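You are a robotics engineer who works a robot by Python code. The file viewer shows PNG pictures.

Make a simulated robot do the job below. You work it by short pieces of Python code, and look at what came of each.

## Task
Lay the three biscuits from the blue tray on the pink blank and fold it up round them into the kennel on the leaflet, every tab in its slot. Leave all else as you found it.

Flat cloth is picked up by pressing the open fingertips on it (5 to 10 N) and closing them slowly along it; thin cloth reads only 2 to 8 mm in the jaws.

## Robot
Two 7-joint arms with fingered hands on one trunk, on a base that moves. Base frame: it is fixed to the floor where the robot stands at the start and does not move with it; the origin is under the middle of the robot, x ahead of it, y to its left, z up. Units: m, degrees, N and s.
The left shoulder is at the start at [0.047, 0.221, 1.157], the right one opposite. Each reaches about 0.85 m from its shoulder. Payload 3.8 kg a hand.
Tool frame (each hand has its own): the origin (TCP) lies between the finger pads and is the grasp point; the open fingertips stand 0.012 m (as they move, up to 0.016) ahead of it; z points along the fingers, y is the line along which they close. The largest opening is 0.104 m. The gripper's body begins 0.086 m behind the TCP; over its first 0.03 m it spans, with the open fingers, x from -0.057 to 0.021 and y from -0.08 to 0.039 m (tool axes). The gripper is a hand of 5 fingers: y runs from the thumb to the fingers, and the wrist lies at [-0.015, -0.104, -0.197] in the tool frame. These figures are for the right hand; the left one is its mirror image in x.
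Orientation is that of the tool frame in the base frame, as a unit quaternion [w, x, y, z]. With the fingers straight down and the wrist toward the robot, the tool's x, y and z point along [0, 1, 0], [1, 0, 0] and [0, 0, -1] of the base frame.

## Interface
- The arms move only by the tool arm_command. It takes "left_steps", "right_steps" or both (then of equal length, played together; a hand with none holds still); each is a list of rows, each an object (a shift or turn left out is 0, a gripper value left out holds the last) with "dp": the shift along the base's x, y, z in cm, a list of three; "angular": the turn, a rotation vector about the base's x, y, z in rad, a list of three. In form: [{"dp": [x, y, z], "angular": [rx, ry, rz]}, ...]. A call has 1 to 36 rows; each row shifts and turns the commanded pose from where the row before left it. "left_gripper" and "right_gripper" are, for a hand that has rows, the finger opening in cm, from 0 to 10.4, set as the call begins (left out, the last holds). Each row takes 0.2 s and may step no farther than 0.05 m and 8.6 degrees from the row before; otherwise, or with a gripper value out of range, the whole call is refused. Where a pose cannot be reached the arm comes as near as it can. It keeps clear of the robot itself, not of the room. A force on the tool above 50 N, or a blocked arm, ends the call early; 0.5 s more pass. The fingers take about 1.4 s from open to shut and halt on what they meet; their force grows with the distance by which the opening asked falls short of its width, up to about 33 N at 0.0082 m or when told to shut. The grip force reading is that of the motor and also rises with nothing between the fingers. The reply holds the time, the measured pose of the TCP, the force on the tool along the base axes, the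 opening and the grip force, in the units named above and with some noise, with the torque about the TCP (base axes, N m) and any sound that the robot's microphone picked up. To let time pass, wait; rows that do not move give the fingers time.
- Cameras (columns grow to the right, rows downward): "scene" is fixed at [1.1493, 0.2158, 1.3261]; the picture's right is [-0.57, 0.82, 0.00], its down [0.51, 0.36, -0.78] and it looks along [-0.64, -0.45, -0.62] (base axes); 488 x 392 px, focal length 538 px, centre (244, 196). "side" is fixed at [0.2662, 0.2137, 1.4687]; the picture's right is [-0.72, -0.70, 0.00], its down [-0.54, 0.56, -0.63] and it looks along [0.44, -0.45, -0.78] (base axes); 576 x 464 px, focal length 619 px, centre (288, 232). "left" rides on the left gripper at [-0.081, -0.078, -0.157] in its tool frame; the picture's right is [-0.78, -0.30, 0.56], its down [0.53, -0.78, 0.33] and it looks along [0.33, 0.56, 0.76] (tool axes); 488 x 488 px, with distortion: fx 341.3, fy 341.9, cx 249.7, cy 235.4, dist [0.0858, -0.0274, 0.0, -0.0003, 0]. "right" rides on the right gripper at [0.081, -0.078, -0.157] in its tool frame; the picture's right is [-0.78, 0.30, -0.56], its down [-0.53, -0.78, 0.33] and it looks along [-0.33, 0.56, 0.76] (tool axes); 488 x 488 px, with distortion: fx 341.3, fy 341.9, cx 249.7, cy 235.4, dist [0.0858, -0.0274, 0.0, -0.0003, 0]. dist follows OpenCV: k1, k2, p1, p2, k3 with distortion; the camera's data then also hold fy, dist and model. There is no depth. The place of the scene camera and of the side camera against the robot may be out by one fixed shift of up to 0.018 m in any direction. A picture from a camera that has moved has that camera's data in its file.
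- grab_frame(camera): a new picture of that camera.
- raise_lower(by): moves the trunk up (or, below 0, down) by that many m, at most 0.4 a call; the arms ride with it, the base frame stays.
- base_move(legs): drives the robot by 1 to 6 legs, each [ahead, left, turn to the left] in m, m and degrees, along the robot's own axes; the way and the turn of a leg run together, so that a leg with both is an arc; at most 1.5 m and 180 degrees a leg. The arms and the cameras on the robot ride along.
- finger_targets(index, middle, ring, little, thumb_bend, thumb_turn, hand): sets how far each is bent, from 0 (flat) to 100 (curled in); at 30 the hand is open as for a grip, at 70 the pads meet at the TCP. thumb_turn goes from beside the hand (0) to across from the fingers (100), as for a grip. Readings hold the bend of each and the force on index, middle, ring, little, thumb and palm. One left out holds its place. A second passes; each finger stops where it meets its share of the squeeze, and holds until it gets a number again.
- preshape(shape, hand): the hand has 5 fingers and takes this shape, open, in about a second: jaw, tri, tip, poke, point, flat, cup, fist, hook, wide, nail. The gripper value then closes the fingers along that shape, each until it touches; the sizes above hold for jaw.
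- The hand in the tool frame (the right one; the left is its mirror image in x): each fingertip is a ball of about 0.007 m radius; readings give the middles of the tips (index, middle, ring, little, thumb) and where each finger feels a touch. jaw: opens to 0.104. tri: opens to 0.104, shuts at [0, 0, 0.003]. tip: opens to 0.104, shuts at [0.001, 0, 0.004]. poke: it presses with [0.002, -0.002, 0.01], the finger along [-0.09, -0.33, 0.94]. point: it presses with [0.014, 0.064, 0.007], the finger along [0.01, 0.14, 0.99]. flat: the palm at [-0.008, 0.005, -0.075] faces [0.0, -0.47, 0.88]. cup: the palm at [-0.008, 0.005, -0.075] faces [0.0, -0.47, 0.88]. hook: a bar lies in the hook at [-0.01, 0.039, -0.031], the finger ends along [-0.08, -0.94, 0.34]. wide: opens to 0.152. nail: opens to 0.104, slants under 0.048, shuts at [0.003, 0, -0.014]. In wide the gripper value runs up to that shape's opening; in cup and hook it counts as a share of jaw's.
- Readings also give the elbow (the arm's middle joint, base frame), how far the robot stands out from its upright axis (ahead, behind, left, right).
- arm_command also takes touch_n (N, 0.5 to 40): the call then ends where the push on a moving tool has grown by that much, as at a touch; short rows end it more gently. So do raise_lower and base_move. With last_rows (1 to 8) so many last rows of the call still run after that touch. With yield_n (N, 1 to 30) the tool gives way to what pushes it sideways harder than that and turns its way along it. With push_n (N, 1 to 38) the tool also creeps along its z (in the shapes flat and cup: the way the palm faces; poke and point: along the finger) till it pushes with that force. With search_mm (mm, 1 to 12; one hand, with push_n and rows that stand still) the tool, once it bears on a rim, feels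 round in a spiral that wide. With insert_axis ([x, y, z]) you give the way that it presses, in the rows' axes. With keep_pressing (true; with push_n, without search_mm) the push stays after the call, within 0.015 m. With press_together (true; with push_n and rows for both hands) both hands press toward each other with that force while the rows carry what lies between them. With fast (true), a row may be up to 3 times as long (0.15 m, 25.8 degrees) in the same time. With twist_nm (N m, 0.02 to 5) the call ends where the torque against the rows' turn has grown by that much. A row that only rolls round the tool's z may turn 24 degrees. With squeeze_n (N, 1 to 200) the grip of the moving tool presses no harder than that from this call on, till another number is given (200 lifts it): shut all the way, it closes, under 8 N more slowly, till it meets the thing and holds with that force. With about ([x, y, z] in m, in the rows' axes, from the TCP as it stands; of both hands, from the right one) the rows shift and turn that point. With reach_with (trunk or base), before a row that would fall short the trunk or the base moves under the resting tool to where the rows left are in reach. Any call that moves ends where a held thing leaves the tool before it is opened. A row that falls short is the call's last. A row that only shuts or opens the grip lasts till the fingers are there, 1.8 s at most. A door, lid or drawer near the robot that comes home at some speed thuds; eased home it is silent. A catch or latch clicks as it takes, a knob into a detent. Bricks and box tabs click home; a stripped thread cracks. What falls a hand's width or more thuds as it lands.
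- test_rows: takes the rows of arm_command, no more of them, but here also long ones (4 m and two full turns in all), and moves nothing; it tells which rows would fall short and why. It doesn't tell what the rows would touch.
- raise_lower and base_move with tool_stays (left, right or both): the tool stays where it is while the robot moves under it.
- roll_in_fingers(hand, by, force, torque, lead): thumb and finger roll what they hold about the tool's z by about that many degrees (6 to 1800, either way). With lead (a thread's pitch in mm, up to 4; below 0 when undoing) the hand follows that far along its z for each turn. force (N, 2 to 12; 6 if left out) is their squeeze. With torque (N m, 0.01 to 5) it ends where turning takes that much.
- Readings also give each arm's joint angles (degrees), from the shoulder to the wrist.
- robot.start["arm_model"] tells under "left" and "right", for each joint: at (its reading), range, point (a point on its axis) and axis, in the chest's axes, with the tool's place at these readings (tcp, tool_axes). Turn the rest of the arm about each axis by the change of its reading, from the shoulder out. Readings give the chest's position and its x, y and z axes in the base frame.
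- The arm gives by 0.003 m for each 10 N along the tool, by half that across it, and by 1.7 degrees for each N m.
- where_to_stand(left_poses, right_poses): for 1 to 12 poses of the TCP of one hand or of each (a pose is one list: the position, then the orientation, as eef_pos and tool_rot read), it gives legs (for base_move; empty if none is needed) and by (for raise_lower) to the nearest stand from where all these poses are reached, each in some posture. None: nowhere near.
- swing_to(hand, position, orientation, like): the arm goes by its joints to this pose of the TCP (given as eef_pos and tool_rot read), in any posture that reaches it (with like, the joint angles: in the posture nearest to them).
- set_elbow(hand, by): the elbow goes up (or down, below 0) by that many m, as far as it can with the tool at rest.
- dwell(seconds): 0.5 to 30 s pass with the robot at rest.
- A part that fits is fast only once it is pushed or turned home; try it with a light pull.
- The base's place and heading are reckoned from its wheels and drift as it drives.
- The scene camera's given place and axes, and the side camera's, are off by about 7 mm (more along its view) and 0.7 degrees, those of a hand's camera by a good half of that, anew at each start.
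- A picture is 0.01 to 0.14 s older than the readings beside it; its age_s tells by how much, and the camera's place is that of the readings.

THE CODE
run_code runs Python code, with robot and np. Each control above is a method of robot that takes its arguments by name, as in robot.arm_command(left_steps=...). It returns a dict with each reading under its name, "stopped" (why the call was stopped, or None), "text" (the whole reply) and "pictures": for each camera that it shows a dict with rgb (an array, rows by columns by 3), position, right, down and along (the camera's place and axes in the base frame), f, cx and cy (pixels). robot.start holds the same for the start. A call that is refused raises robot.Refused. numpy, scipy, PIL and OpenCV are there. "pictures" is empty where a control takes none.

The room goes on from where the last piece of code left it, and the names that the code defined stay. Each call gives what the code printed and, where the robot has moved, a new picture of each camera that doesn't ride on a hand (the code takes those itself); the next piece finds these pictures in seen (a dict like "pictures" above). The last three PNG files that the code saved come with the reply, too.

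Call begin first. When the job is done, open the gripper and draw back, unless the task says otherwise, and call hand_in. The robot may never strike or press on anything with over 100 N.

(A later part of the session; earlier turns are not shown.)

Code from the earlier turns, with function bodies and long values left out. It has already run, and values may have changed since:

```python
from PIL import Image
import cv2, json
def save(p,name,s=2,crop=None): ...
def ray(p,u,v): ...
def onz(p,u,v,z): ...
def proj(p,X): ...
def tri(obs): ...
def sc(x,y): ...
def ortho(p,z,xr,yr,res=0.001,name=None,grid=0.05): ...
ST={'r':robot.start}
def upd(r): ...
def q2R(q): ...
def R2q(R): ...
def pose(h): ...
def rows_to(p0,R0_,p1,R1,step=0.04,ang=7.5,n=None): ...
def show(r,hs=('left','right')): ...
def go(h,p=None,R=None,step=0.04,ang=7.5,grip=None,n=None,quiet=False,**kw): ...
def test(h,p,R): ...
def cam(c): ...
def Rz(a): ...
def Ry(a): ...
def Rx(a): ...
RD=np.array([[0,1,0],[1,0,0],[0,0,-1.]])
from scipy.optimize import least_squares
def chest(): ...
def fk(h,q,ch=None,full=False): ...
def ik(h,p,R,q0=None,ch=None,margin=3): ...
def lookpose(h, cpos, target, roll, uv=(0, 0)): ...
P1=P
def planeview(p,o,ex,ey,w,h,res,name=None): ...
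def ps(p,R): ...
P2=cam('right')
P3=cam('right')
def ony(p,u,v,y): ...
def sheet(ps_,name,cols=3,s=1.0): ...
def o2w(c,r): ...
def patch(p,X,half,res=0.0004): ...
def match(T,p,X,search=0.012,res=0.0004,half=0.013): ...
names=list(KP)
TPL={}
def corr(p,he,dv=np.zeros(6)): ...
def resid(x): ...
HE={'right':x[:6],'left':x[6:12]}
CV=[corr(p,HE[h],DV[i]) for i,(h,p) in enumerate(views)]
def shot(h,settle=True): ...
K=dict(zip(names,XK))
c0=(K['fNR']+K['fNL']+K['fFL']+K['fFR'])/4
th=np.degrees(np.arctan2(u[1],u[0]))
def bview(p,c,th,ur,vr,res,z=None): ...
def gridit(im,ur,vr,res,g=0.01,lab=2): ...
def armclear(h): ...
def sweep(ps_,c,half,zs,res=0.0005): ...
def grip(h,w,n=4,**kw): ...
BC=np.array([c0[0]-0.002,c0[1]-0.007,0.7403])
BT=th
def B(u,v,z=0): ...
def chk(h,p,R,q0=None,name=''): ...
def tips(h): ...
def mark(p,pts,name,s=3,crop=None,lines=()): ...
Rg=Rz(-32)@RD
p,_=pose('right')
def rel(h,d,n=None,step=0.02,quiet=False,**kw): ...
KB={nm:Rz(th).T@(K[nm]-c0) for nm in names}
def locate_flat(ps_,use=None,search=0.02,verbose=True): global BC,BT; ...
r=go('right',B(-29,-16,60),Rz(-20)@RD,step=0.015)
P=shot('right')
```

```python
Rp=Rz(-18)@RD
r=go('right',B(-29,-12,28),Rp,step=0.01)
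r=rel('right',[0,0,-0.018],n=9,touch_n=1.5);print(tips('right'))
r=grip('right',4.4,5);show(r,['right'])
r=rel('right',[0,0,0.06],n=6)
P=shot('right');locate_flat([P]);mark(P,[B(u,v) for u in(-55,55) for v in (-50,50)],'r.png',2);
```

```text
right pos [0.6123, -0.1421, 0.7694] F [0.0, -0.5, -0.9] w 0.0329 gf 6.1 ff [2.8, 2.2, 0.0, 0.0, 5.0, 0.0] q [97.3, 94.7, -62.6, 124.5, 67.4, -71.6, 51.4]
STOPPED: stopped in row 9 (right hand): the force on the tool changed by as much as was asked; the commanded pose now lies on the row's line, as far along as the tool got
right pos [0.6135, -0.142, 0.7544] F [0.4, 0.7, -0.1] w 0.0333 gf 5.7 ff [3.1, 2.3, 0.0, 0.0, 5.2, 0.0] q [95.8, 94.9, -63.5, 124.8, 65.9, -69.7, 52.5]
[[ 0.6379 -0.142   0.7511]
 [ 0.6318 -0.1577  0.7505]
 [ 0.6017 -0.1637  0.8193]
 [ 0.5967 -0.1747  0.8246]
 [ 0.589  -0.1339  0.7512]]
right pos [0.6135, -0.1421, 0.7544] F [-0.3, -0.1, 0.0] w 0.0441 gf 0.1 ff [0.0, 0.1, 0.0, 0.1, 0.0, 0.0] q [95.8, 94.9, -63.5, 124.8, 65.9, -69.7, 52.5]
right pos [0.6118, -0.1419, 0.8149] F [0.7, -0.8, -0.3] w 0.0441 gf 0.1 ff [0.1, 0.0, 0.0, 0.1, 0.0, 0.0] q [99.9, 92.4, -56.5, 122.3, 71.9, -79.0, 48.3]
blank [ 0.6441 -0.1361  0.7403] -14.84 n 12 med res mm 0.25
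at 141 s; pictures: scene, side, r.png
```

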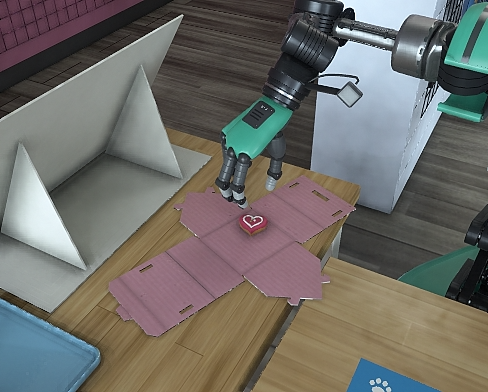

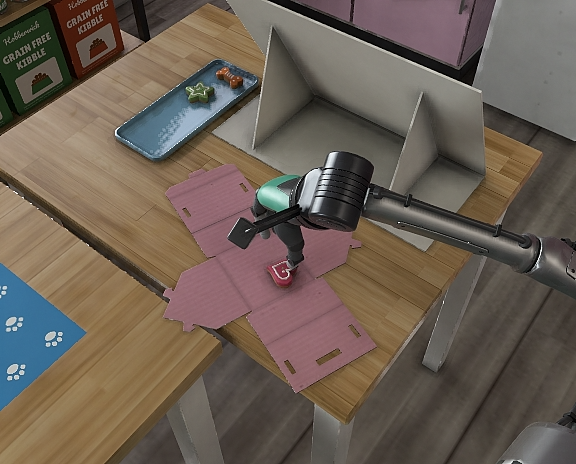

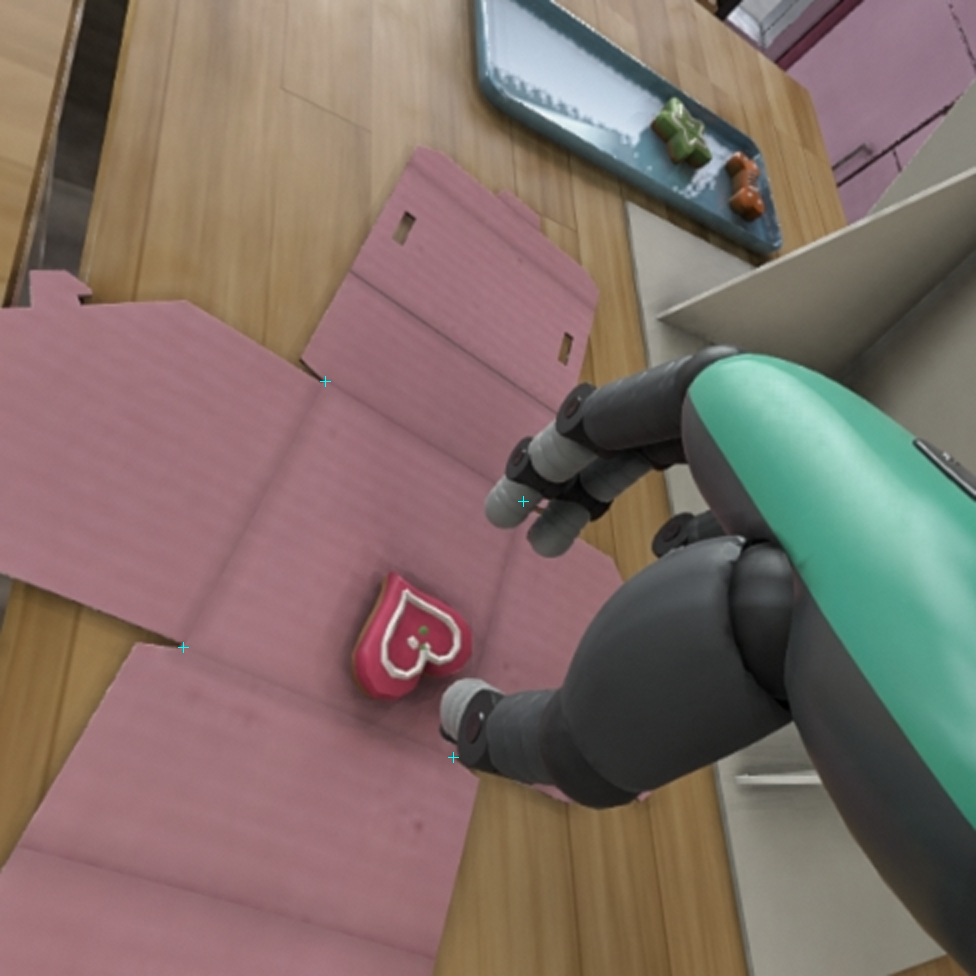

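```python
r=go('right',[0.66,-0.12,0.85],Rz(-45)@Ry(-5)@RD)
r=upd(robot.base_move(legs=[[0.175,0,0]]));show(r,['right']);print(r['robot x, y, heading'],r['stands out'])
Rg=Rz(-51)@Ry(-4)@RD
chk('right',[0.999,-0.327,0.755],Rg,name='star')
r=go('right',[0.96,-0.27,0.83],Rg,grip=6.0,step=0.025);armclear('right')
P=shot('right');PL=shot('left',False)
sheet([P,PL],'r.png',2,1.5)
ortho(P,0.759,(0.93,1.06),(-0.44,-0.27),0.0002,'o1.png',0.01);
```

```text
right pos [0.66, -0.1208, 0.8511] F [-0.7, 0.0, -0.4] w 0.0441 gf 0.1 ff [0.0, 0.0, 0.0, 0.0, 0.1, 0.0] q [104.3, 70.1, -55.1, 114.9, 52.1, -106.4, 73.9]
right pos [0.8323, -0.1237, 0.8508] F [-0.4, -0.2, -0.4] w 0.0441 gf 0.0 ff [0.0, 0.0, 0.1, 0.0, 0.1, 0.0] q [104.4, 69.9, -55.2, 114.7, 52.1, -106.6, 73.8]
[0.2436, 0.2548, -0.7] [0.638, 0.389, 0.576, 0.561]
star err 0.000 0.0 [108.  47. -63.  42.  42. -70.  45.] elbow [ 0.6  -0.17  0.9 ] wrist [ 0.91 -0.24  0.94]
right pos [0.9589, -0.2682, 0.8323] F [-1.0, -0.3, -0.1] w 0.0594 gf 0.0 ff [0.1, 0.1, 0.0, 0.0, 0.1, 0.0] q [109.1, 55.1, -58.6, 66.9, 41.3, -87.7, 52.4]
elbow [ 0.566 -0.197  0.908] wrist [ 0.875 -0.186  1.021]
at 148 s; pictures: scene, side, r.png, o1.png
```

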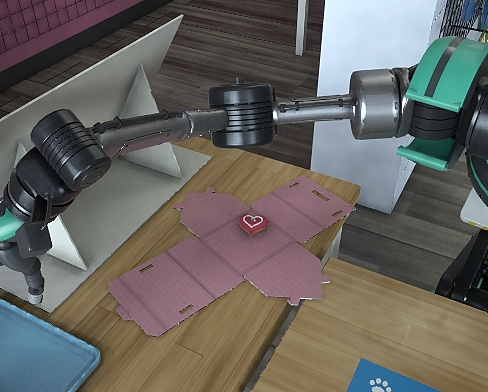

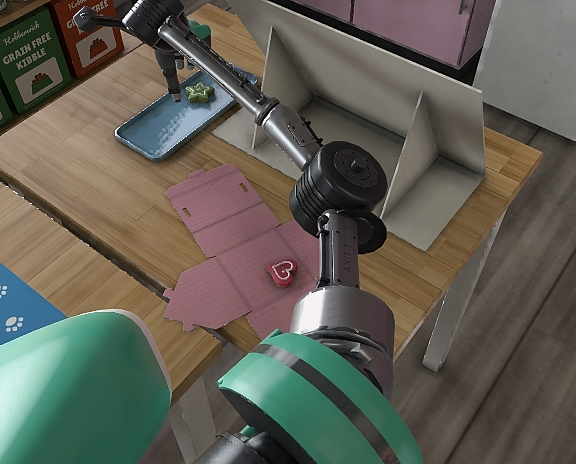

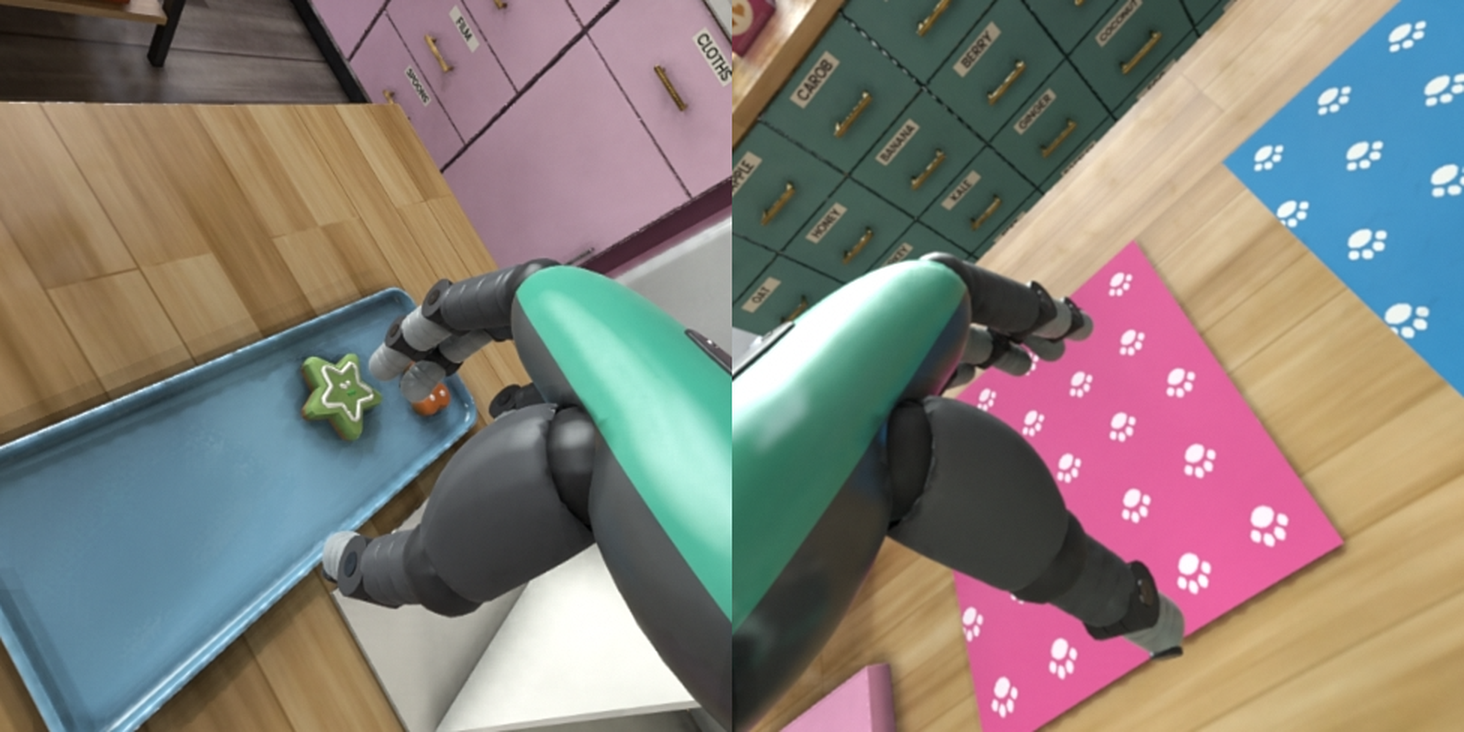

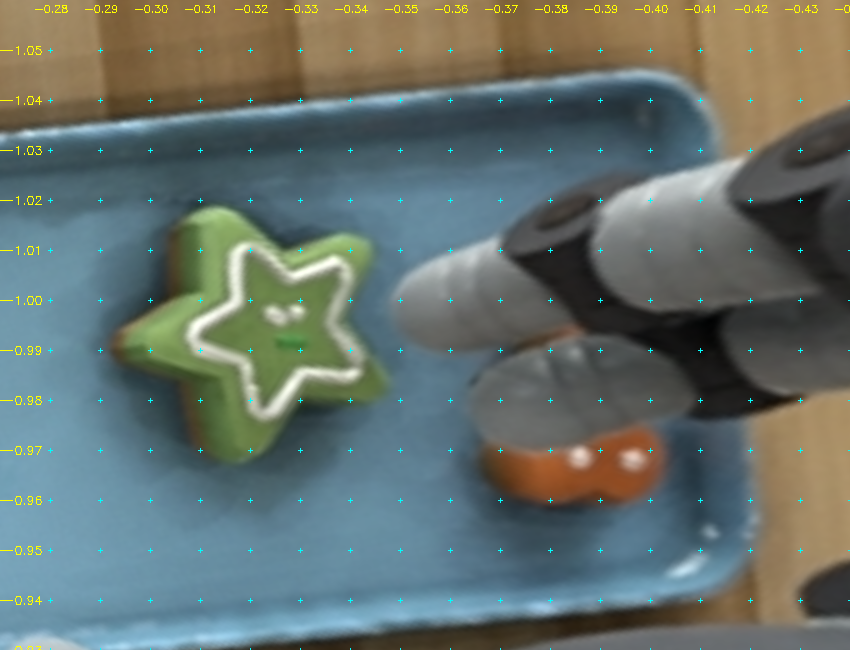

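```python
def gofine(h,p,R=None,tol=0.0007,**kw):
    r=go(h,p,R,quiet=True,**kw)
    for i in range(2):
        if r.get('stopped'):break
        e=np.array(p)-pose(h)[0]
        if np.linalg.norm(e)<tol:break
        r=rel(h,e*0.7,n=1,quiet=True)
    show(r,(h,));return r
Rg=Rz(-46.5)@Ry(-2)@RD
pg=np.array([0.9955,-0.3275,0.7565])
r=gofine('right',pg+[0,0,0.022],Rg,grip=5.2,step=0.015);armclear('right')
P=shot('right');T=tips('right');T2=T[[0,1,4]].copy();T2[:,2]=0.752
def oview(P,c,z,T2=(),half=0.05,name='o1.png',res=0.0002):
    im=ortho(P,z,(c[0]-half,c[0]+half),(c[1]-half,c[1]+half),res,None,0.01)
    for t in T2: cv2.circle(im,(int((c[1]+half-t[1])/res),int((c[0]+half-t[0])/res)),int(0.0073/res),(0,255,0),1)
    if name: Image.fromarray(im).save(name)
    return im
oview(P,pg,0.759,T2);mark(P,list(T)+list(T2),'r.png',2);
```

```text
right pos [0.9938, -0.3291, 0.777] F [-0.3, 0.0, -0.6] w 0.0512 gf 0.1 ff [0.0, 0.0, 0.1, 0.0, 0.0, 0.0] q [109.6, 46.6, -57.4, 39.7, 43.0, -71.4, 35.8]
elbow [ 0.597 -0.167  0.906] wrist [ 0.907 -0.259  0.971]
at 151 s; pictures: scene, side, o1.png, r.png
```

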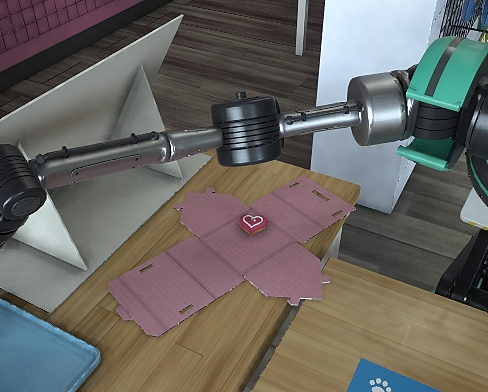

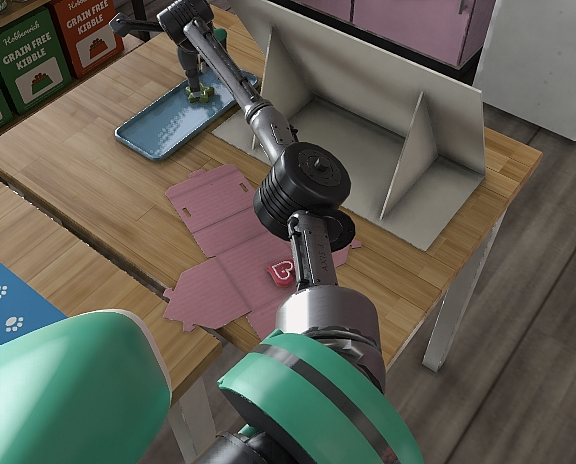

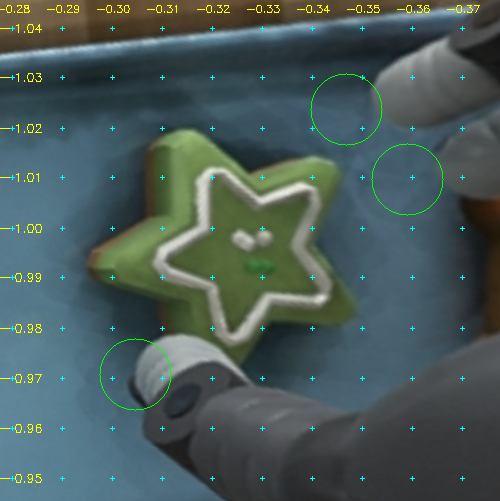

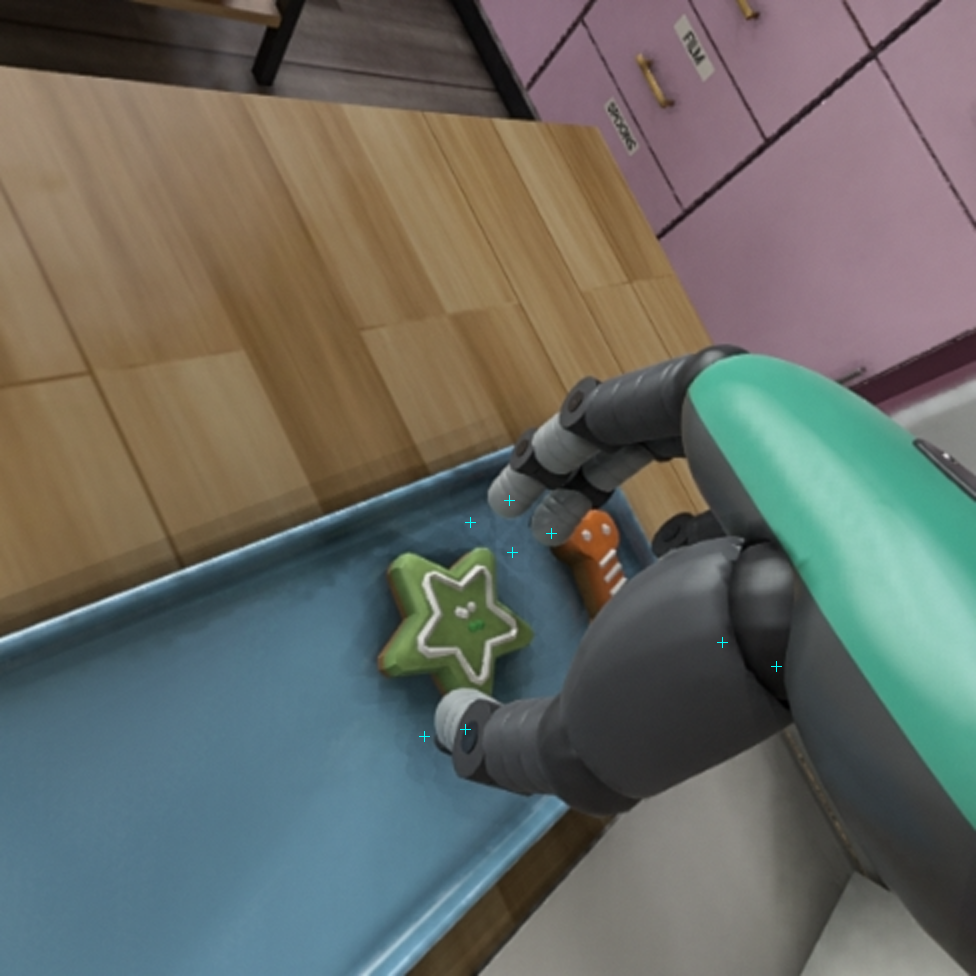

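```python
r=rel('right',[0.0015,0.0015,-0.0205],n=7,touch_n=2.5)
P=shot('right');T=tips('right');print(T);a=oview(P,pg,0.759,T[[0,1,4]],name=None)
r=grip('right',0,8,squeeze_n=6);show(r,['right'])
r=rel('right',[0,0,0.018],n=5)
P=shot('right');mark(P,[],'r.png',3,(120,180,380,440));Image.fromarray(a).save('o1.png')
```

```text
right pos [0.9972, -0.3264, 0.758] F [-0.1, -0.4, -0.2] w 0.0512 gf 0.2 ff [0.1, 0.0, 0.0, 0.1, 0.1, 0.0] q [107.4, 46.3, -57.1, 39.6, 42.8, -69.5, 36.8]
[[ 1.0268 -0.3445  0.7561]
 [ 1.0128 -0.3566  0.7549]
 [ 0.9729 -0.3378  0.8129]
 [ 0.9642 -0.3438  0.8189]
 [ 0.9737 -0.3022  0.7549]]
right pos [0.9971, -0.3266, 0.7584] F [0.0, 0.8, -0.4] w 0.0392 gf 4.6 ff [2.4, 2.2, 0.0, 0.0, 4.3, 0.1] q [107.4, 46.3, -57.1, 39.6, 42.8, -69.5, 36.8]
right pos [0.9972, -0.325, 0.775] F [0.2, -0.3, 0.2] w 0.0392 gf 4.0 ff [2.4, 2.3, 0.0, 0.1, 4.2, 0.0] q [109.3, 45.9, -56.8, 39.0, 42.4, -71.1, 35.7]
at 157 s; pictures: scene, side, r.png, o1.png
```

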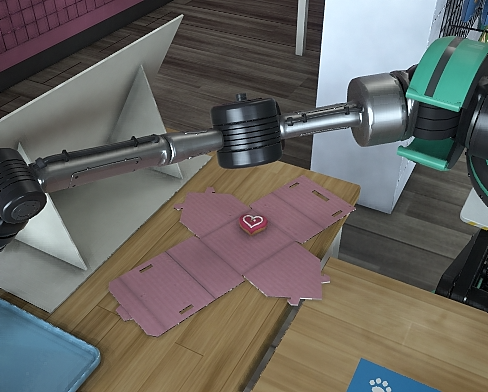

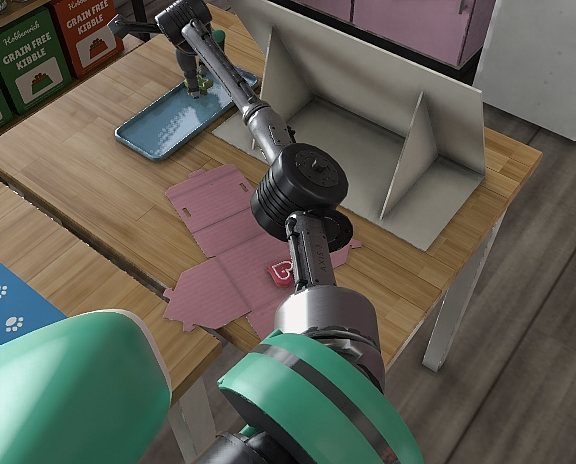

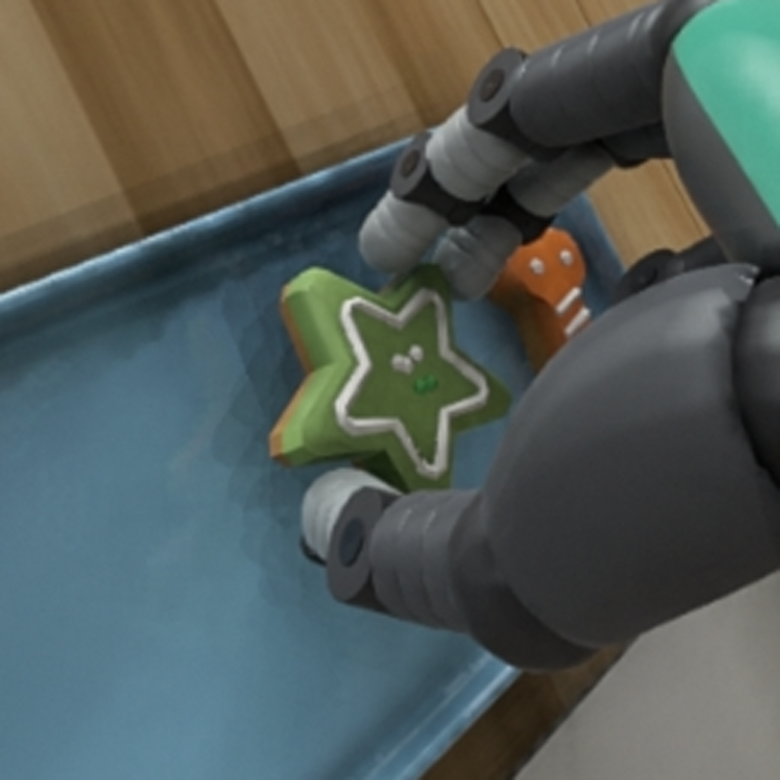

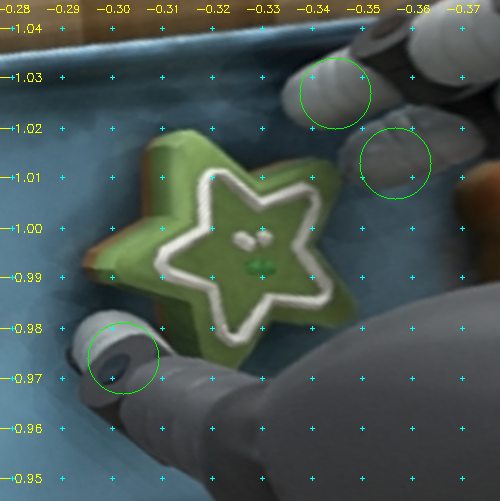

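```python
r=rel('right',[0,0,0.025],n=3)
r=go('right',[0.86,-0.16,0.805],Rz(-55)@RD,step=0.02)
r=upd(robot.base_move(legs=[[-0.15,0,0]]));show(r,['right']);print(r['robot x, y, heading'])
chk('right',B(25,-14,15),Rz(-72)@RD)
r=go('right',B(25,-14,55),Rz(-72)@RD,step=0.015);armclear('right')
P=shot('right');locate_flat([P]);mark(P,[B(u,v) for u in(-55,55) for v in (-50,50)],'r.png',2);
```

```text
right pos [0.9961, -0.326, 0.799] F [0.1, -0.8, -0.9] w 0.0392 gf 4.4 ff [2.4, 2.3, 0.1, 0.0, 4.2, 0.0] q [112.4, 44.9, -56.3, 37.3, 41.6, -73.0, 33.9]
right pos [0.8596, -0.1604, 0.8054] F [0.1, 0.6, -0.9] w 0.0391 gf 4.4 ff [2.1, 2.3, 0.0, 0.0, 4.3, 0.1] q [99.8, 67.2, -56.1, 103.6, 49.5, -104.5, 76.8]
right pos [0.7123, -0.1601, 0.8039] F [0.4, 0.3, 0.8] w 0.0391 gf 4.6 ff [2.0, 2.3, 0.1, 0.0, 4.3, 0.0] q [99.9, 67.1, -56.1, 103.4, 49.5, -104.5, 76.7]
[0.0981, 0.2563, -0.5]
 err 0.000 0.0 [  94.   71.  -58.  112.   49. -112.   99.] elbow [ 0.35 -0.24  0.88] wrist [ 0.62 -0.06  0.95]
right pos [0.6625, -0.1564, 0.7963] F [0.0, 0.2, -0.8] w 0.0391 gf 4.0 ff [2.0, 2.3, 0.0, 0.1, 4.2, 0.0] q [103.2, 70.3, -62.0, 111.0, 52.5, -115.5, 97.1]
elbow [ 0.353 -0.236  0.902] wrist [ 0.616 -0.06   0.993]
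blank [ 0.6415 -0.1381  0.7403] -15.15 n 6 med res mm 0.46
at 164 s; pictures: scene, side, r.png
```

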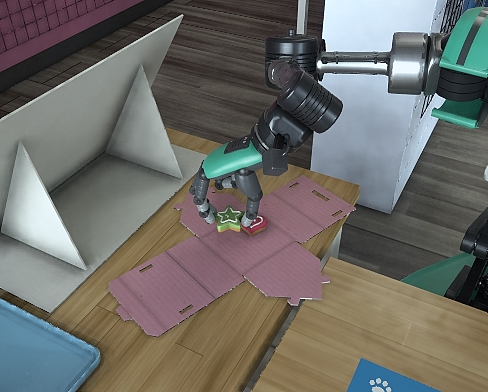

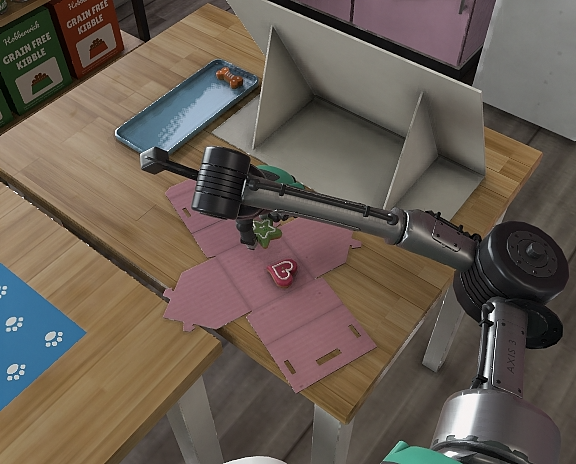

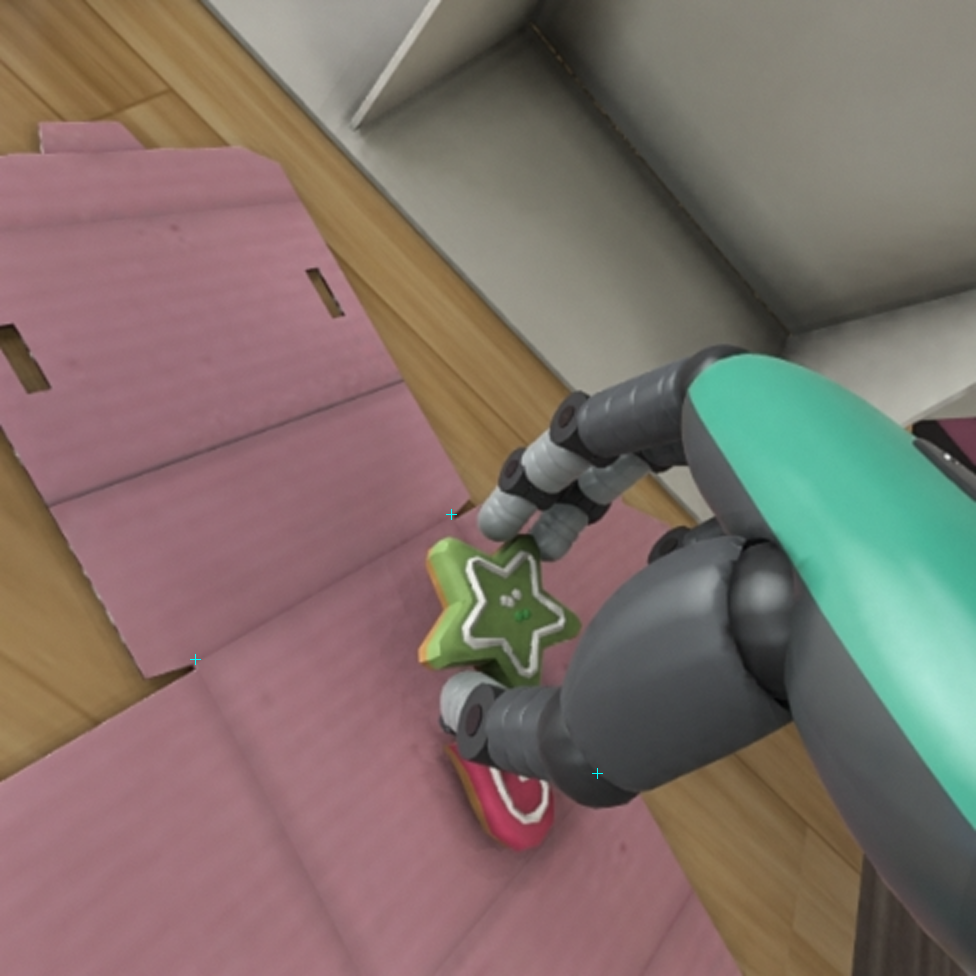

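```python
r=go('right',B(24,-14,27),Rz(-72)@RD,step=0.01)
r=rel('right',[0,0,-0.018],n=9,touch_n=1.5);print(tips('right'))
r=grip('right',4.9,5);show(r,['right'])
r=rel('right',[0,0,0.06],n=6)
r=go('right',[0.62,-0.20,0.87],Rz(-20)@RD)
P=shot('right');locate_flat([P])
def bshow(P,z=None,ur=(-0.08,0.08),vr=(-0.08,0.08),res=0.0002,name='o1.png'):
    im=gridit(bview(P,BC,BT,ur,vr,res,z),ur,vr,res)
    if name: Image.fromarray(im).save(name)
    return im
bshow(P,0.752);
```

```text
right pos [0.6615, -0.1574, 0.767] F [1.0, -0.3, -0.8] w 0.0391 gf 4.1 ff [2.1, 2.3, 0.0, 0.0, 4.3, 0.0] q [99.6, 71.4, -62.8, 111.7, 51.9, -112.2, 98.8]
STOPPED: stopped in row 8 (right hand): the force on the tool changed by as much as was asked; the commanded pose now lies on the row's line, as far along as the tool got
right pos [0.6636, -0.1575, 0.7552] F [-0.2, -0.4, 1.1] w 0.0389 gf 4.5 ff [3.2, 2.8, 0.0, 0.0, 4.7, 0.1] q [98.2, 71.6, -63.1, 111.8, 51.2, -110.9, 99.6]
[[ 0.6796 -0.1773  0.7513]
 [ 0.6652 -0.1864  0.7517]
 [ 0.6385 -0.1599  0.8186]
 [ 0.6271 -0.1617  0.8233]
 [ 0.6553 -0.1305  0.7532]]
right pos [0.6635, -0.1576, 0.7548] F [0.8, -0.5, 0.3] w 0.0491 gf 0.0 ff [0.0, 0.0, 0.0, 0.0, 0.1, 0.0] q [98.2, 71.6, -63.1, 111.8, 51.2, -110.9, 99.6]
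right pos [0.6626, -0.1593, 0.8159] F [-0.3, -0.6, 0.0] w 0.0491 gf 0.0 ff [0.0, 0.0, 0.0, 0.1, 0.0, 0.0] q [109.5, 70.3, -66.6, 109.3, 55.1, -115.8, 96.0]
right pos [0.6192, -0.1999, 0.8706] F [-0.3, 0.5, 0.5] w 0.0491 gf 0.1 ff [0.1, 0.0, 0.0, 0.0, 0.1, 0.1] q [111.3, 95.8, -58.2, 115.2, 78.9, -84.1, 37.7]
blank [ 0.6428 -0.1377  0.7403] -15.12 n 12 med res mm 0.33
at 173 s; pictures: scene, side, o1.png
```

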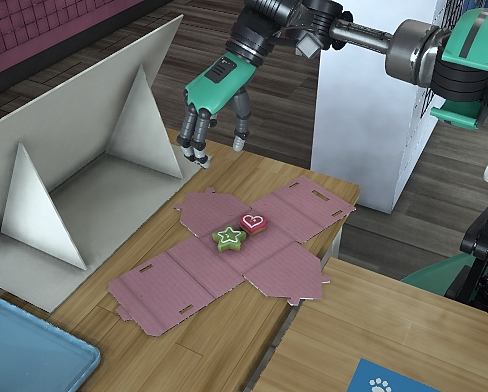

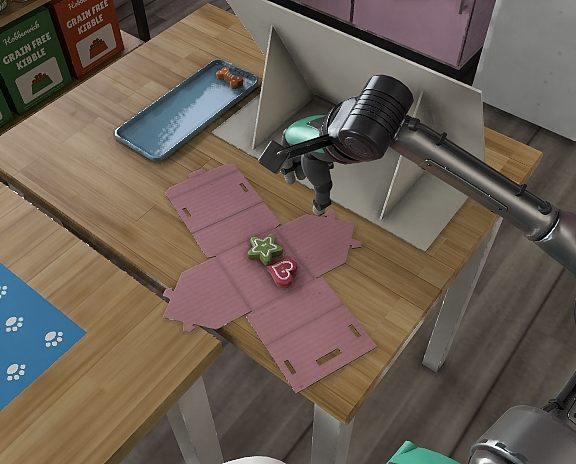

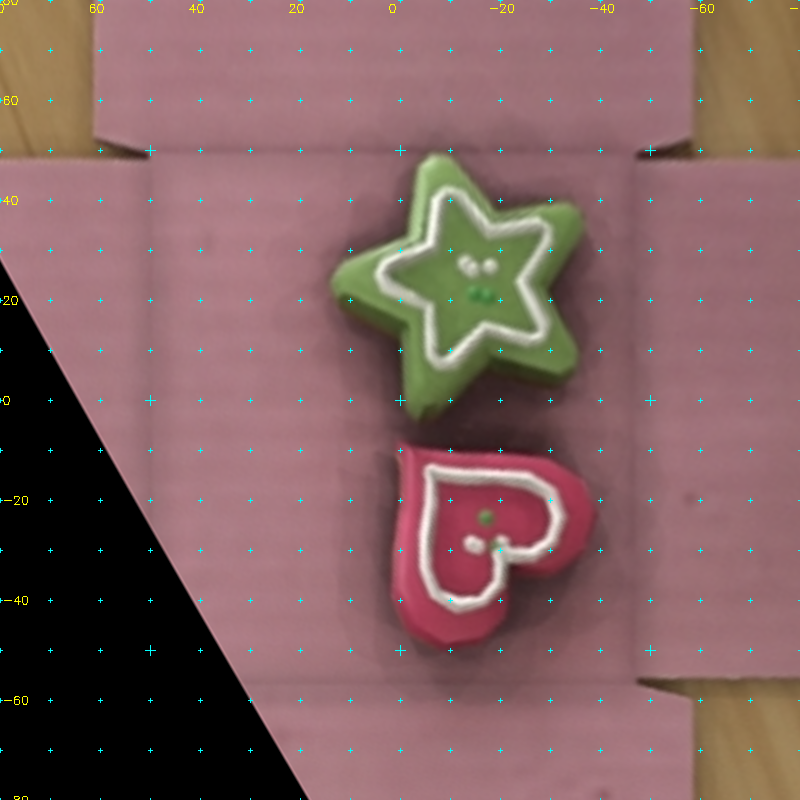

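```python
cP1=corr(P1,HE['right']);cP3=corr(P3,HE['right']);cP2=corr(P2,HE['right']);cL5=CV[8+5];cR3=CV[3]
off=BC-c0;off[2]=0;print(off)
TF,e=tri([(cP1,297/2.4,182/2.4),(cP3,1036/2.4,54/2.4),(cL5,24,48)]);print('top far',TF,e)
BF,e=tri([(cP1,601/2.4,445/2.4),(cP2,216/2,277/2)]);print('bottom far',BF,e)
RT,e=tri([(cP3,970/2.4,272/2.4),(cL5,114,40),(CV[0],464,102)]);print('rib far top',RT,e)
RB=onz(cP3,645/2.4,408/2.4,0.741);print('rib far foot',RB)
RB2=onz(cP3,560/2.4,755/2.4,0.741);print('rib near foot',RB2)
print('plate',onz(cP3,497/2.4,918/2.4,0.741),onz(cP3,654/2.4,316/2.4,0.741))
ex_=np.array([0.9945,0.105,0])
TN=TF-ex_*0.42;BN=BF-ex_*0.42
def sample_tri(a,b,c,n=14):
    return [a+(b-a)*i/n+(c-a)*j/n for i in range(n+1) for j in range(n+1-i)]
RF=BF+ex_*((RB-BF)@ex_);d_=RB2-RB
STAND=np.array([TF+(TN-TF)*i/40+(BF-TF)*j/30 for i in range(41) for j in range(31)]+sample_tri(RT,RB,RF,20)+sample_tri(RT+d_,RB2,RF+d_,20))
def segd(a,b,Pn):
    t=np.clip((Pn-a)@(b-a)/((b-a)@(b-a)),0,1);return np.linalg.norm(Pn-a-t[:,None]*(b-a),axis=1).min()
def clear(h,q,ch=None,Pn=None):
    Pn=STAND+off if Pn is None else Pn
    p,R,pts=fk(h,q,ch,True);sx=1 if h=='right' else -1
    T=lambda x,y,z:p+R@np.array([x*sx,y,z])
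    return dict(elbow=segd(pts[3],pts[4],Pn)-0.06,fore=segd(pts[4],pts[5],Pn)-0.03,wrist=segd(pts[5],pts[6],Pn)-0.055,
      hand=min(segd(pts[6],T(-.015,-.01,-.09),Pn)-0.045,segd(T(-.04,.0,-.1),T(-.04,.025,-.055),Pn)-0.022),camera=segd(T(.081,-.078,-.157),pts[6],Pn)-0.03)
cp0,cR0=chest()
ch=(cp0+[0.155,0,0],cR0)
for yaw in (-90,-80,-70,-60):
  for lean in (10,20,30):
   for tilt in (0,-10):
    R=Rz(yaw)@Rx(lean)@Ry(tilt)@RD
    q,e1,e2=ik('right',np.array([0.987,-0.39,0.757]),R,[109,46,-57,40,43,-71,36],ch,margin=0)
    print(yaw,lean,tilt,round(e1,3),q.round(0),{k:round(v,3) for k,v in clear('right',q,ch).items()})
```

```text
[-0.0018 -0.0072  0.    ]
top far [ 0.9138 -0.3119  1.0047] [0.002  0.0037 0.0029]
bottom far [ 0.9178 -0.4642  0.7583] [0.0016 0.0016]
rib far top [ 0.8358 -0.3479  0.9454] [0.0015 0.0018 0.0009]
rib far foot [ 0.8313 -0.2884  0.741 ]
rib near foot [ 0.5796 -0.3149  0.741 ]
plate [ 0.4951 -0.3119  0.741 ] [ 0.9142 -0.2686  0.741 ]
-90 10 0 0.008 [115.  34. -46.  11.  17. -72.  70.] {'elbow': np.float64(0.117), 'fore': np.float64(0.036), 'wrist': np.float64(0.007), 'hand': np.float64(0.006), 'camera': np.float64(0.032)}
-90 10 -10 0.0 [114.  35. -67.  16.  26. -72.  80.] {'elbow': np.float64(0.125), 'fore': np.float64(0.071), 'wrist': np.float64(0.034), 'hand': np.float64(0.016), 'camera': np.float64(0.059)}
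-90 20 0 0.0 [106.  48. -54.  37.  31. -73.  83.] {'elbow': np.float64(0.095), 'fore': np.float64(0.034), 'wrist': np.float64(0.003), 'hand': np.float64(0.001), 'camera': np.float64(0.028)}
-90 20 -10 0.0 [100.  47. -50.  45.  18. -76.  90.] {'elbow': np.float64(0.114), 'fore': np.float64(0.069), 'wrist': np.float64(0.032), 'hand': np.float64(0.014), 'camera': np.float64(0.057)}
-90 30 0 0.0 [ 95.  56. -47.  53.  32. -70.  93.] {'elbow': np.float64(0.073), 'fore': np.float64(0.034), 'wrist': np.float64(0.01), 'hand': np.float64(-0.001), 'camera': np.float64(0.029)}
-90 30 -10 0.0 [ 91.  54. -44.  57.  17. -73. 100.] {'elbow': np.float64(0.082), 'fore': np.float64(0.058), 'wrist': np.float64(0.027), 'hand': np.float64(0.013), 'camera': np.float64(0.052)}
-80 10 0 0.002 [116.  35. -48.  11.  24. -67.  59.] {'elbow': np.float64(0.108), 'fore': np.float64(0.021), 'wrist': np.float64(-0.005), 'hand': np.float64(-0.001), 'camera': np.float64(0.02)}
-80 10 -10 0.0 [107.  46. -60.  37.  27. -73.  75.] {'elbow': np.float64(0.105), 'fore': np.float64(0.058), 'wrist': np.float64(0.022), 'hand': np.float64(0.01), 'camera': np.float64(0.047)}
-80 20 0 0.0 [104.  52. -53.  41.  38. -69.  73.] {'elbow': np.float64(0.085), 'fore': np.float64(0.023), 'wrist': np.float64(-0.008), 'hand': np.float64(-0.006), 'camera': np.float64(0.017)}
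-80 20 -10 0.0 [ 97.  53. -49.  52.  24. -71.  83.] {'elbow': np.float64(0.087), 'fore': np.float64(0.051), 'wrist': np.float64(0.021), 'hand': np.float64(0.006), 'camera': np.float64(0.046)}
-80 30 0 0.0 [ 95.  60. -49.  54.  41. -63.  82.] {'elbow': np.float64(0.056), 'fore': np.float64(0.013), 'wrist': np.float64(-0.011), 'hand': np.float64(-0.009), 'camera': np.float64(0.017)}
-80 30 -10 0.0 [ 90.  60. -47.  61.  27. -65.  93.] {'elbow': np.float64(0.059), 'fore': np.float64(0.039), 'wrist': np.float64(0.006), 'hand': np.float64(0.004), 'camera': np.float64(0.031)}
-70 10 0 0.0 [113.  43. -57.  23.  39. -67.  52.] {'elbow': np.float64(0.09), 'fore': np.float64(0.009), 'wrist': np.float64(-0.017), 'hand': np.float64(-0.007), 'camera': np.float64(0.008)}
-70 10 -10 0.0 [103.  52. -57.  45.  31. -69.  67.] {'elbow': np.float64(0.093), 'fore': np.float64(0.048), 'wrist': np.float64(0.011), 'hand': np.float64(0.002), 'camera': np.float64(0.036)}
-70 20 0 0.0 [102.  54. -51.  42.  44. -65.  61.] {'elbow': np.float64(0.077), 'fore': np.float64(0.008), 'wrist': np.float64(-0.019), 'hand': np.float64(-0.015), 'camera': np.float64(0.006)}
-70 20 -10 0.0 [ 97.  59. -53.  55.  34. -64.  75.] {'elbow': np.float64(0.066), 'fore': np.float64(0.031), 'wrist': np.float64(0.007), 'hand': np.float64(-0.001), 'camera': np.float64(0.035)}
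-70 30 0 0.0 [ 94.  61. -48.  52.  50. -58.  68.] {'elbow': np.float64(0.044), 'fore': np.float64(-0.011), 'wrist': np.float64(-0.034), 'hand': np.float64(-0.018), 'camera': np.float64(0.006)}
-70 30 -10 0.0 [ 90.  64. -50.  62.  37. -56.  84.] {'elbow': np.float64(0.041), 'fore': np.float64(0.016), 'wrist': np.float64(-0.017), 'hand': np.float64(-0.005), 'camera': np.float64(0.015)}
-60 10 0 0.0 [111.  46. -54.  26.  44. -64.  41.] {'elbow': np.float64(0.082), 'fore': np.float64(-0.003), 'wrist': np.float64(-0.028), 'hand': np.float64(-0.018), 'camera': np.float64(-0.003)}
-60 10 -10 0.0 [101.  56. -55.  49.  38. -63.  57.] {'elbow': np.float64(0.077), 'fore': np.float64(0.03), 'wrist': np.float64(0.0), 'hand': np.float64(-0.003), 'camera': np.float64(0.025)}
-60 20 0 0.0 [102.  54. -49.  39.  51. -61.  47.] {'elbow': np.float64(0.07), 'fore': np.float64(-0.009), 'wrist': np.float64(-0.033), 'hand': np.float64(-0.026), 'camera': np.float64(-0.007)}
-60 20 -10 0.0 [ 95.  61. -52.  56.  43. -57.  63.] {'elbow': np.float64(0.05), 'fore': np.float64(0.01), 'wrist': np.float64(-0.015), 'hand': np.float64(-0.011), 'camera': np.float64(0.022)}
-60 30 0 0.0 [ 95.  60. -45.  47.  59. -55.  50.] {'elbow': np.float64(0.038), 'fore': np.float64(-0.026), 'wrist': np.float64(-0.049), 'hand': np.float64(-0.028), 'camera': np.float64(-0.007)}
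-60 30 -10 0.0 [ 90.  66. -50.  60.  48. -49.  70.] {'elbow': np.float64(0.026), 'fore': np.float64(-0.01), 'wrist': np.float64(-0.041), 'hand': np.float64(-0.014), 'camera': np.float64(0.004)}
at 173 s; pictures: none, as the robot has not moved
```

```python
r=go('right',[0.66,-0.12,0.86],Rz(-55)@Ry(-10)@RD)
r=upd(robot.preshape(shape='point',hand='right'));print(r['right_fingertips'],r['right_bend'])
r=upd(robot.base_move(legs=[[0.16,0,0]]));show(r,['right']);print(r['robot x, y, heading'],r['stands out'])
def tipl(h,i=0): return np.array(ST['r'][h+'_fingertips'][i])
tp=tipl('right')
for yaw in (-90,-80,-70):
  for lean in (0,10):
   for tilt in (-10,-20):
    R=Rz(yaw)@Rx(lean)@Ry(tilt)@RD
    q,e1,e2=ik('right',np.array([0.987,-0.39,0.766])-R@tp,R,[109,46,-57,40,43,-71,36],margin=0)
    print(yaw,lean,tilt,round(e1,3),q.round(0),{k:round(float(v),3) for k,v in clear('right',q).items()})
```

```text
right pos [0.6599, -0.1188, 0.8592] F [0.6, -0.1, 0.1] w 0.0491 gf 0.1 ff [0.0, 0.0, 0.0, 0.0, 0.0, 0.0] q [116.7, 70.8, -68.8, 120.4, 51.2, -114.1, 86.8]
[[0.0142, 0.0655, -0.0004], [-0.0084, -0.0069, -0.0544], [-0.0247, -0.0109, -0.057], [-0.0376, -0.0099, -0.062], [0.0188, 0.033, -0.0267]] [27.0, 98.0, 97.0, 97.0, 100.0, 60.0]
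right pos [0.8195, -0.1189, 0.8569] F [-0.1, -0.2, 0.5] w 0.0 gf 0.1 ff [0.0, 0.0, 0.1, 0.0, 0.0, 0.0] q [116.7, 70.9, -68.7, 120.4, 51.2, -114.0, 86.6]
[0.2581, 0.2534, -0.5] [0.623, 0.384, 0.576, 0.56]
-90 0 -10 0.0 [110.  39. -65.  37.  23. -92.  81.] {'elbow': 0.129, 'fore': 0.123, 'wrist': 0.086, 'hand': 0.061, 'camera': 0.111}
-90 0 -20 0.0 [106.  40. -68.  43.  16. -93.  87.] {'elbow': 0.129, 'fore': 0.135, 'wrist': 0.117, 'hand': 0.072, 'camera': 0.142}
-90 10 -10 0.0 [103.  47. -60.  53.  23. -91.  91.] {'elbow': 0.123, 'fore': 0.115, 'wrist': 0.084, 'hand': 0.063, 'camera': 0.109}
-90 10 -20 0.0 [100.  46. -63.  55.  15. -91.  96.] {'elbow': 0.124, 'fore': 0.125, 'wrist': 0.104, 'hand': 0.071, 'camera': 0.129}
-80 0 -10 0.0 [104.  49. -61.  54.  26. -91.  77.] {'elbow': 0.116, 'fore': 0.11, 'wrist': 0.074, 'hand': 0.051, 'camera': 0.099}
-80 0 -20 0.0 [100.  51. -64.  61.  17. -90.  83.] {'elbow': 0.111, 'fore': 0.117, 'wrist': 0.09, 'hand': 0.062, 'camera': 0.115}
-80 10 -10 0.0 [ 98.  56. -57.  65.  27. -86.  86.] {'elbow': 0.091, 'fore': 0.101, 'wrist': 0.066, 'hand': 0.053, 'camera': 0.091}
-80 10 -20 0.0 [ 95.  55. -60.  68.  17. -87.  92.] {'elbow': 0.092, 'fore': 0.111, 'wrist': 0.076, 'hand': 0.054, 'camera': 0.101}
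-70 0 -10 0.0 [100.  57. -60.  65.  30. -86.  71.] {'elbow': 0.088, 'fore': 0.096, 'wrist': 0.059, 'hand': 0.041, 'camera': 0.084}
-70 0 -20 0.0 [ 95.  59. -62.  72.  21. -84.  79.] {'elbow': 0.08, 'fore': 0.105, 'wrist': 0.063, 'hand': 0.05, 'camera': 0.088}
-70 10 -10 0.0 [ 95.  63. -56.  73.  33. -80.  79.] {'elbow': 0.067, 'fore': 0.087, 'wrist': 0.039, 'hand': 0.035, 'camera': 0.064}
-70 10 -20 0.0 [ 91.  63. -59.  77.  22. -79.  88.] {'elbow': 0.066, 'fore': 0.099, 'wrist': 0.048, 'hand': 0.037, 'camera': 0.073}
at 179 s; pictures: scene, side
```

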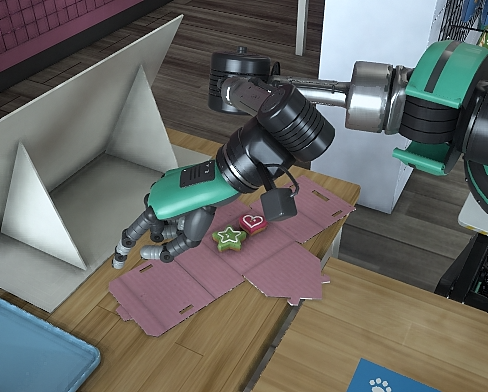

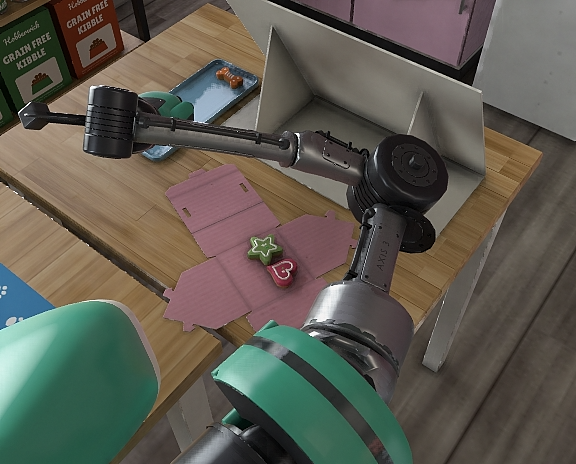

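```python
def gotip(h,X,R,i=0,**kw):
    return go(h,np.array(X)-R@tipl(h,i),R,**kw)
Rg=Rz(-86)@Rx(3)@Ry(-8)@RD
r=gotip('right',[0.97,-0.22,0.82],Rg,step=0.025)
P0=shot('right')
r=gotip('right',[0.987,-0.30,0.80],Rg,step=0.02)
r=gotip('right',[0.987,-0.388,0.785],Rg,step=0.015);print(clear('right',r['right_joint angles']))
P=shot('right');T=tips('right');print(T)
a=oview(P0,[0.987,-0.39],0.759,T[[0]],name=None);b=oview(P,[0.987,-0.39],0.759,T[[0]],name=None)
Image.fromarray(np.hstack([a,b])).save('o1.png');mark(P,T,'r.png',2);
```

```text
right pos [0.9533, -0.1587, 0.8127] F [1.1, -0.1, 0.1] w 0.0 gf 0.0 ff [0.0, 0.0, 0.0, 0.1, 0.0, 0.1] q [117.1, 43.6, -77.1, 72.2, 40.1, -113.4, 99.7]
right pos [0.9679, -0.2382, 0.7908] F [0.5, -1.1, -0.6] w 0.0 gf 0.1 ff [0.0, 0.2, 0.0, 0.0, 0.0, 0.0] q [115.5, 45.9, -78.2, 61.4, 38.4, -101.9, 92.6]
right pos [0.9685, -0.325, 0.774] F [0.4, -0.4, -0.7] w 0.0 gf 0.1 ff [0.1, 0.0, 0.0, 0.0, 0.1, 0.0] q [114.2, 47.2, -76.6, 48.4, 36.3, -90.5, 83.7]
{'elbow': np.float64(0.1038527670946306), 'fore': np.float64(0.10309745284342492), 'wrist': np.float64(0.06568781421981926), 'hand': np.float64(0.04770561894447029), 'camera': np.float64(0.09068781421981925)}
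[[ 0.9861 -0.3869  0.7829]
 [ 0.9558 -0.3109  0.8279]
 [ 0.9395 -0.3097  0.8332]
 [ 0.9272 -0.3093  0.8366]
 [ 0.9871 -0.3506  0.806 ]]
at 184 s; pictures: scene, side, o1.png, r.png
```

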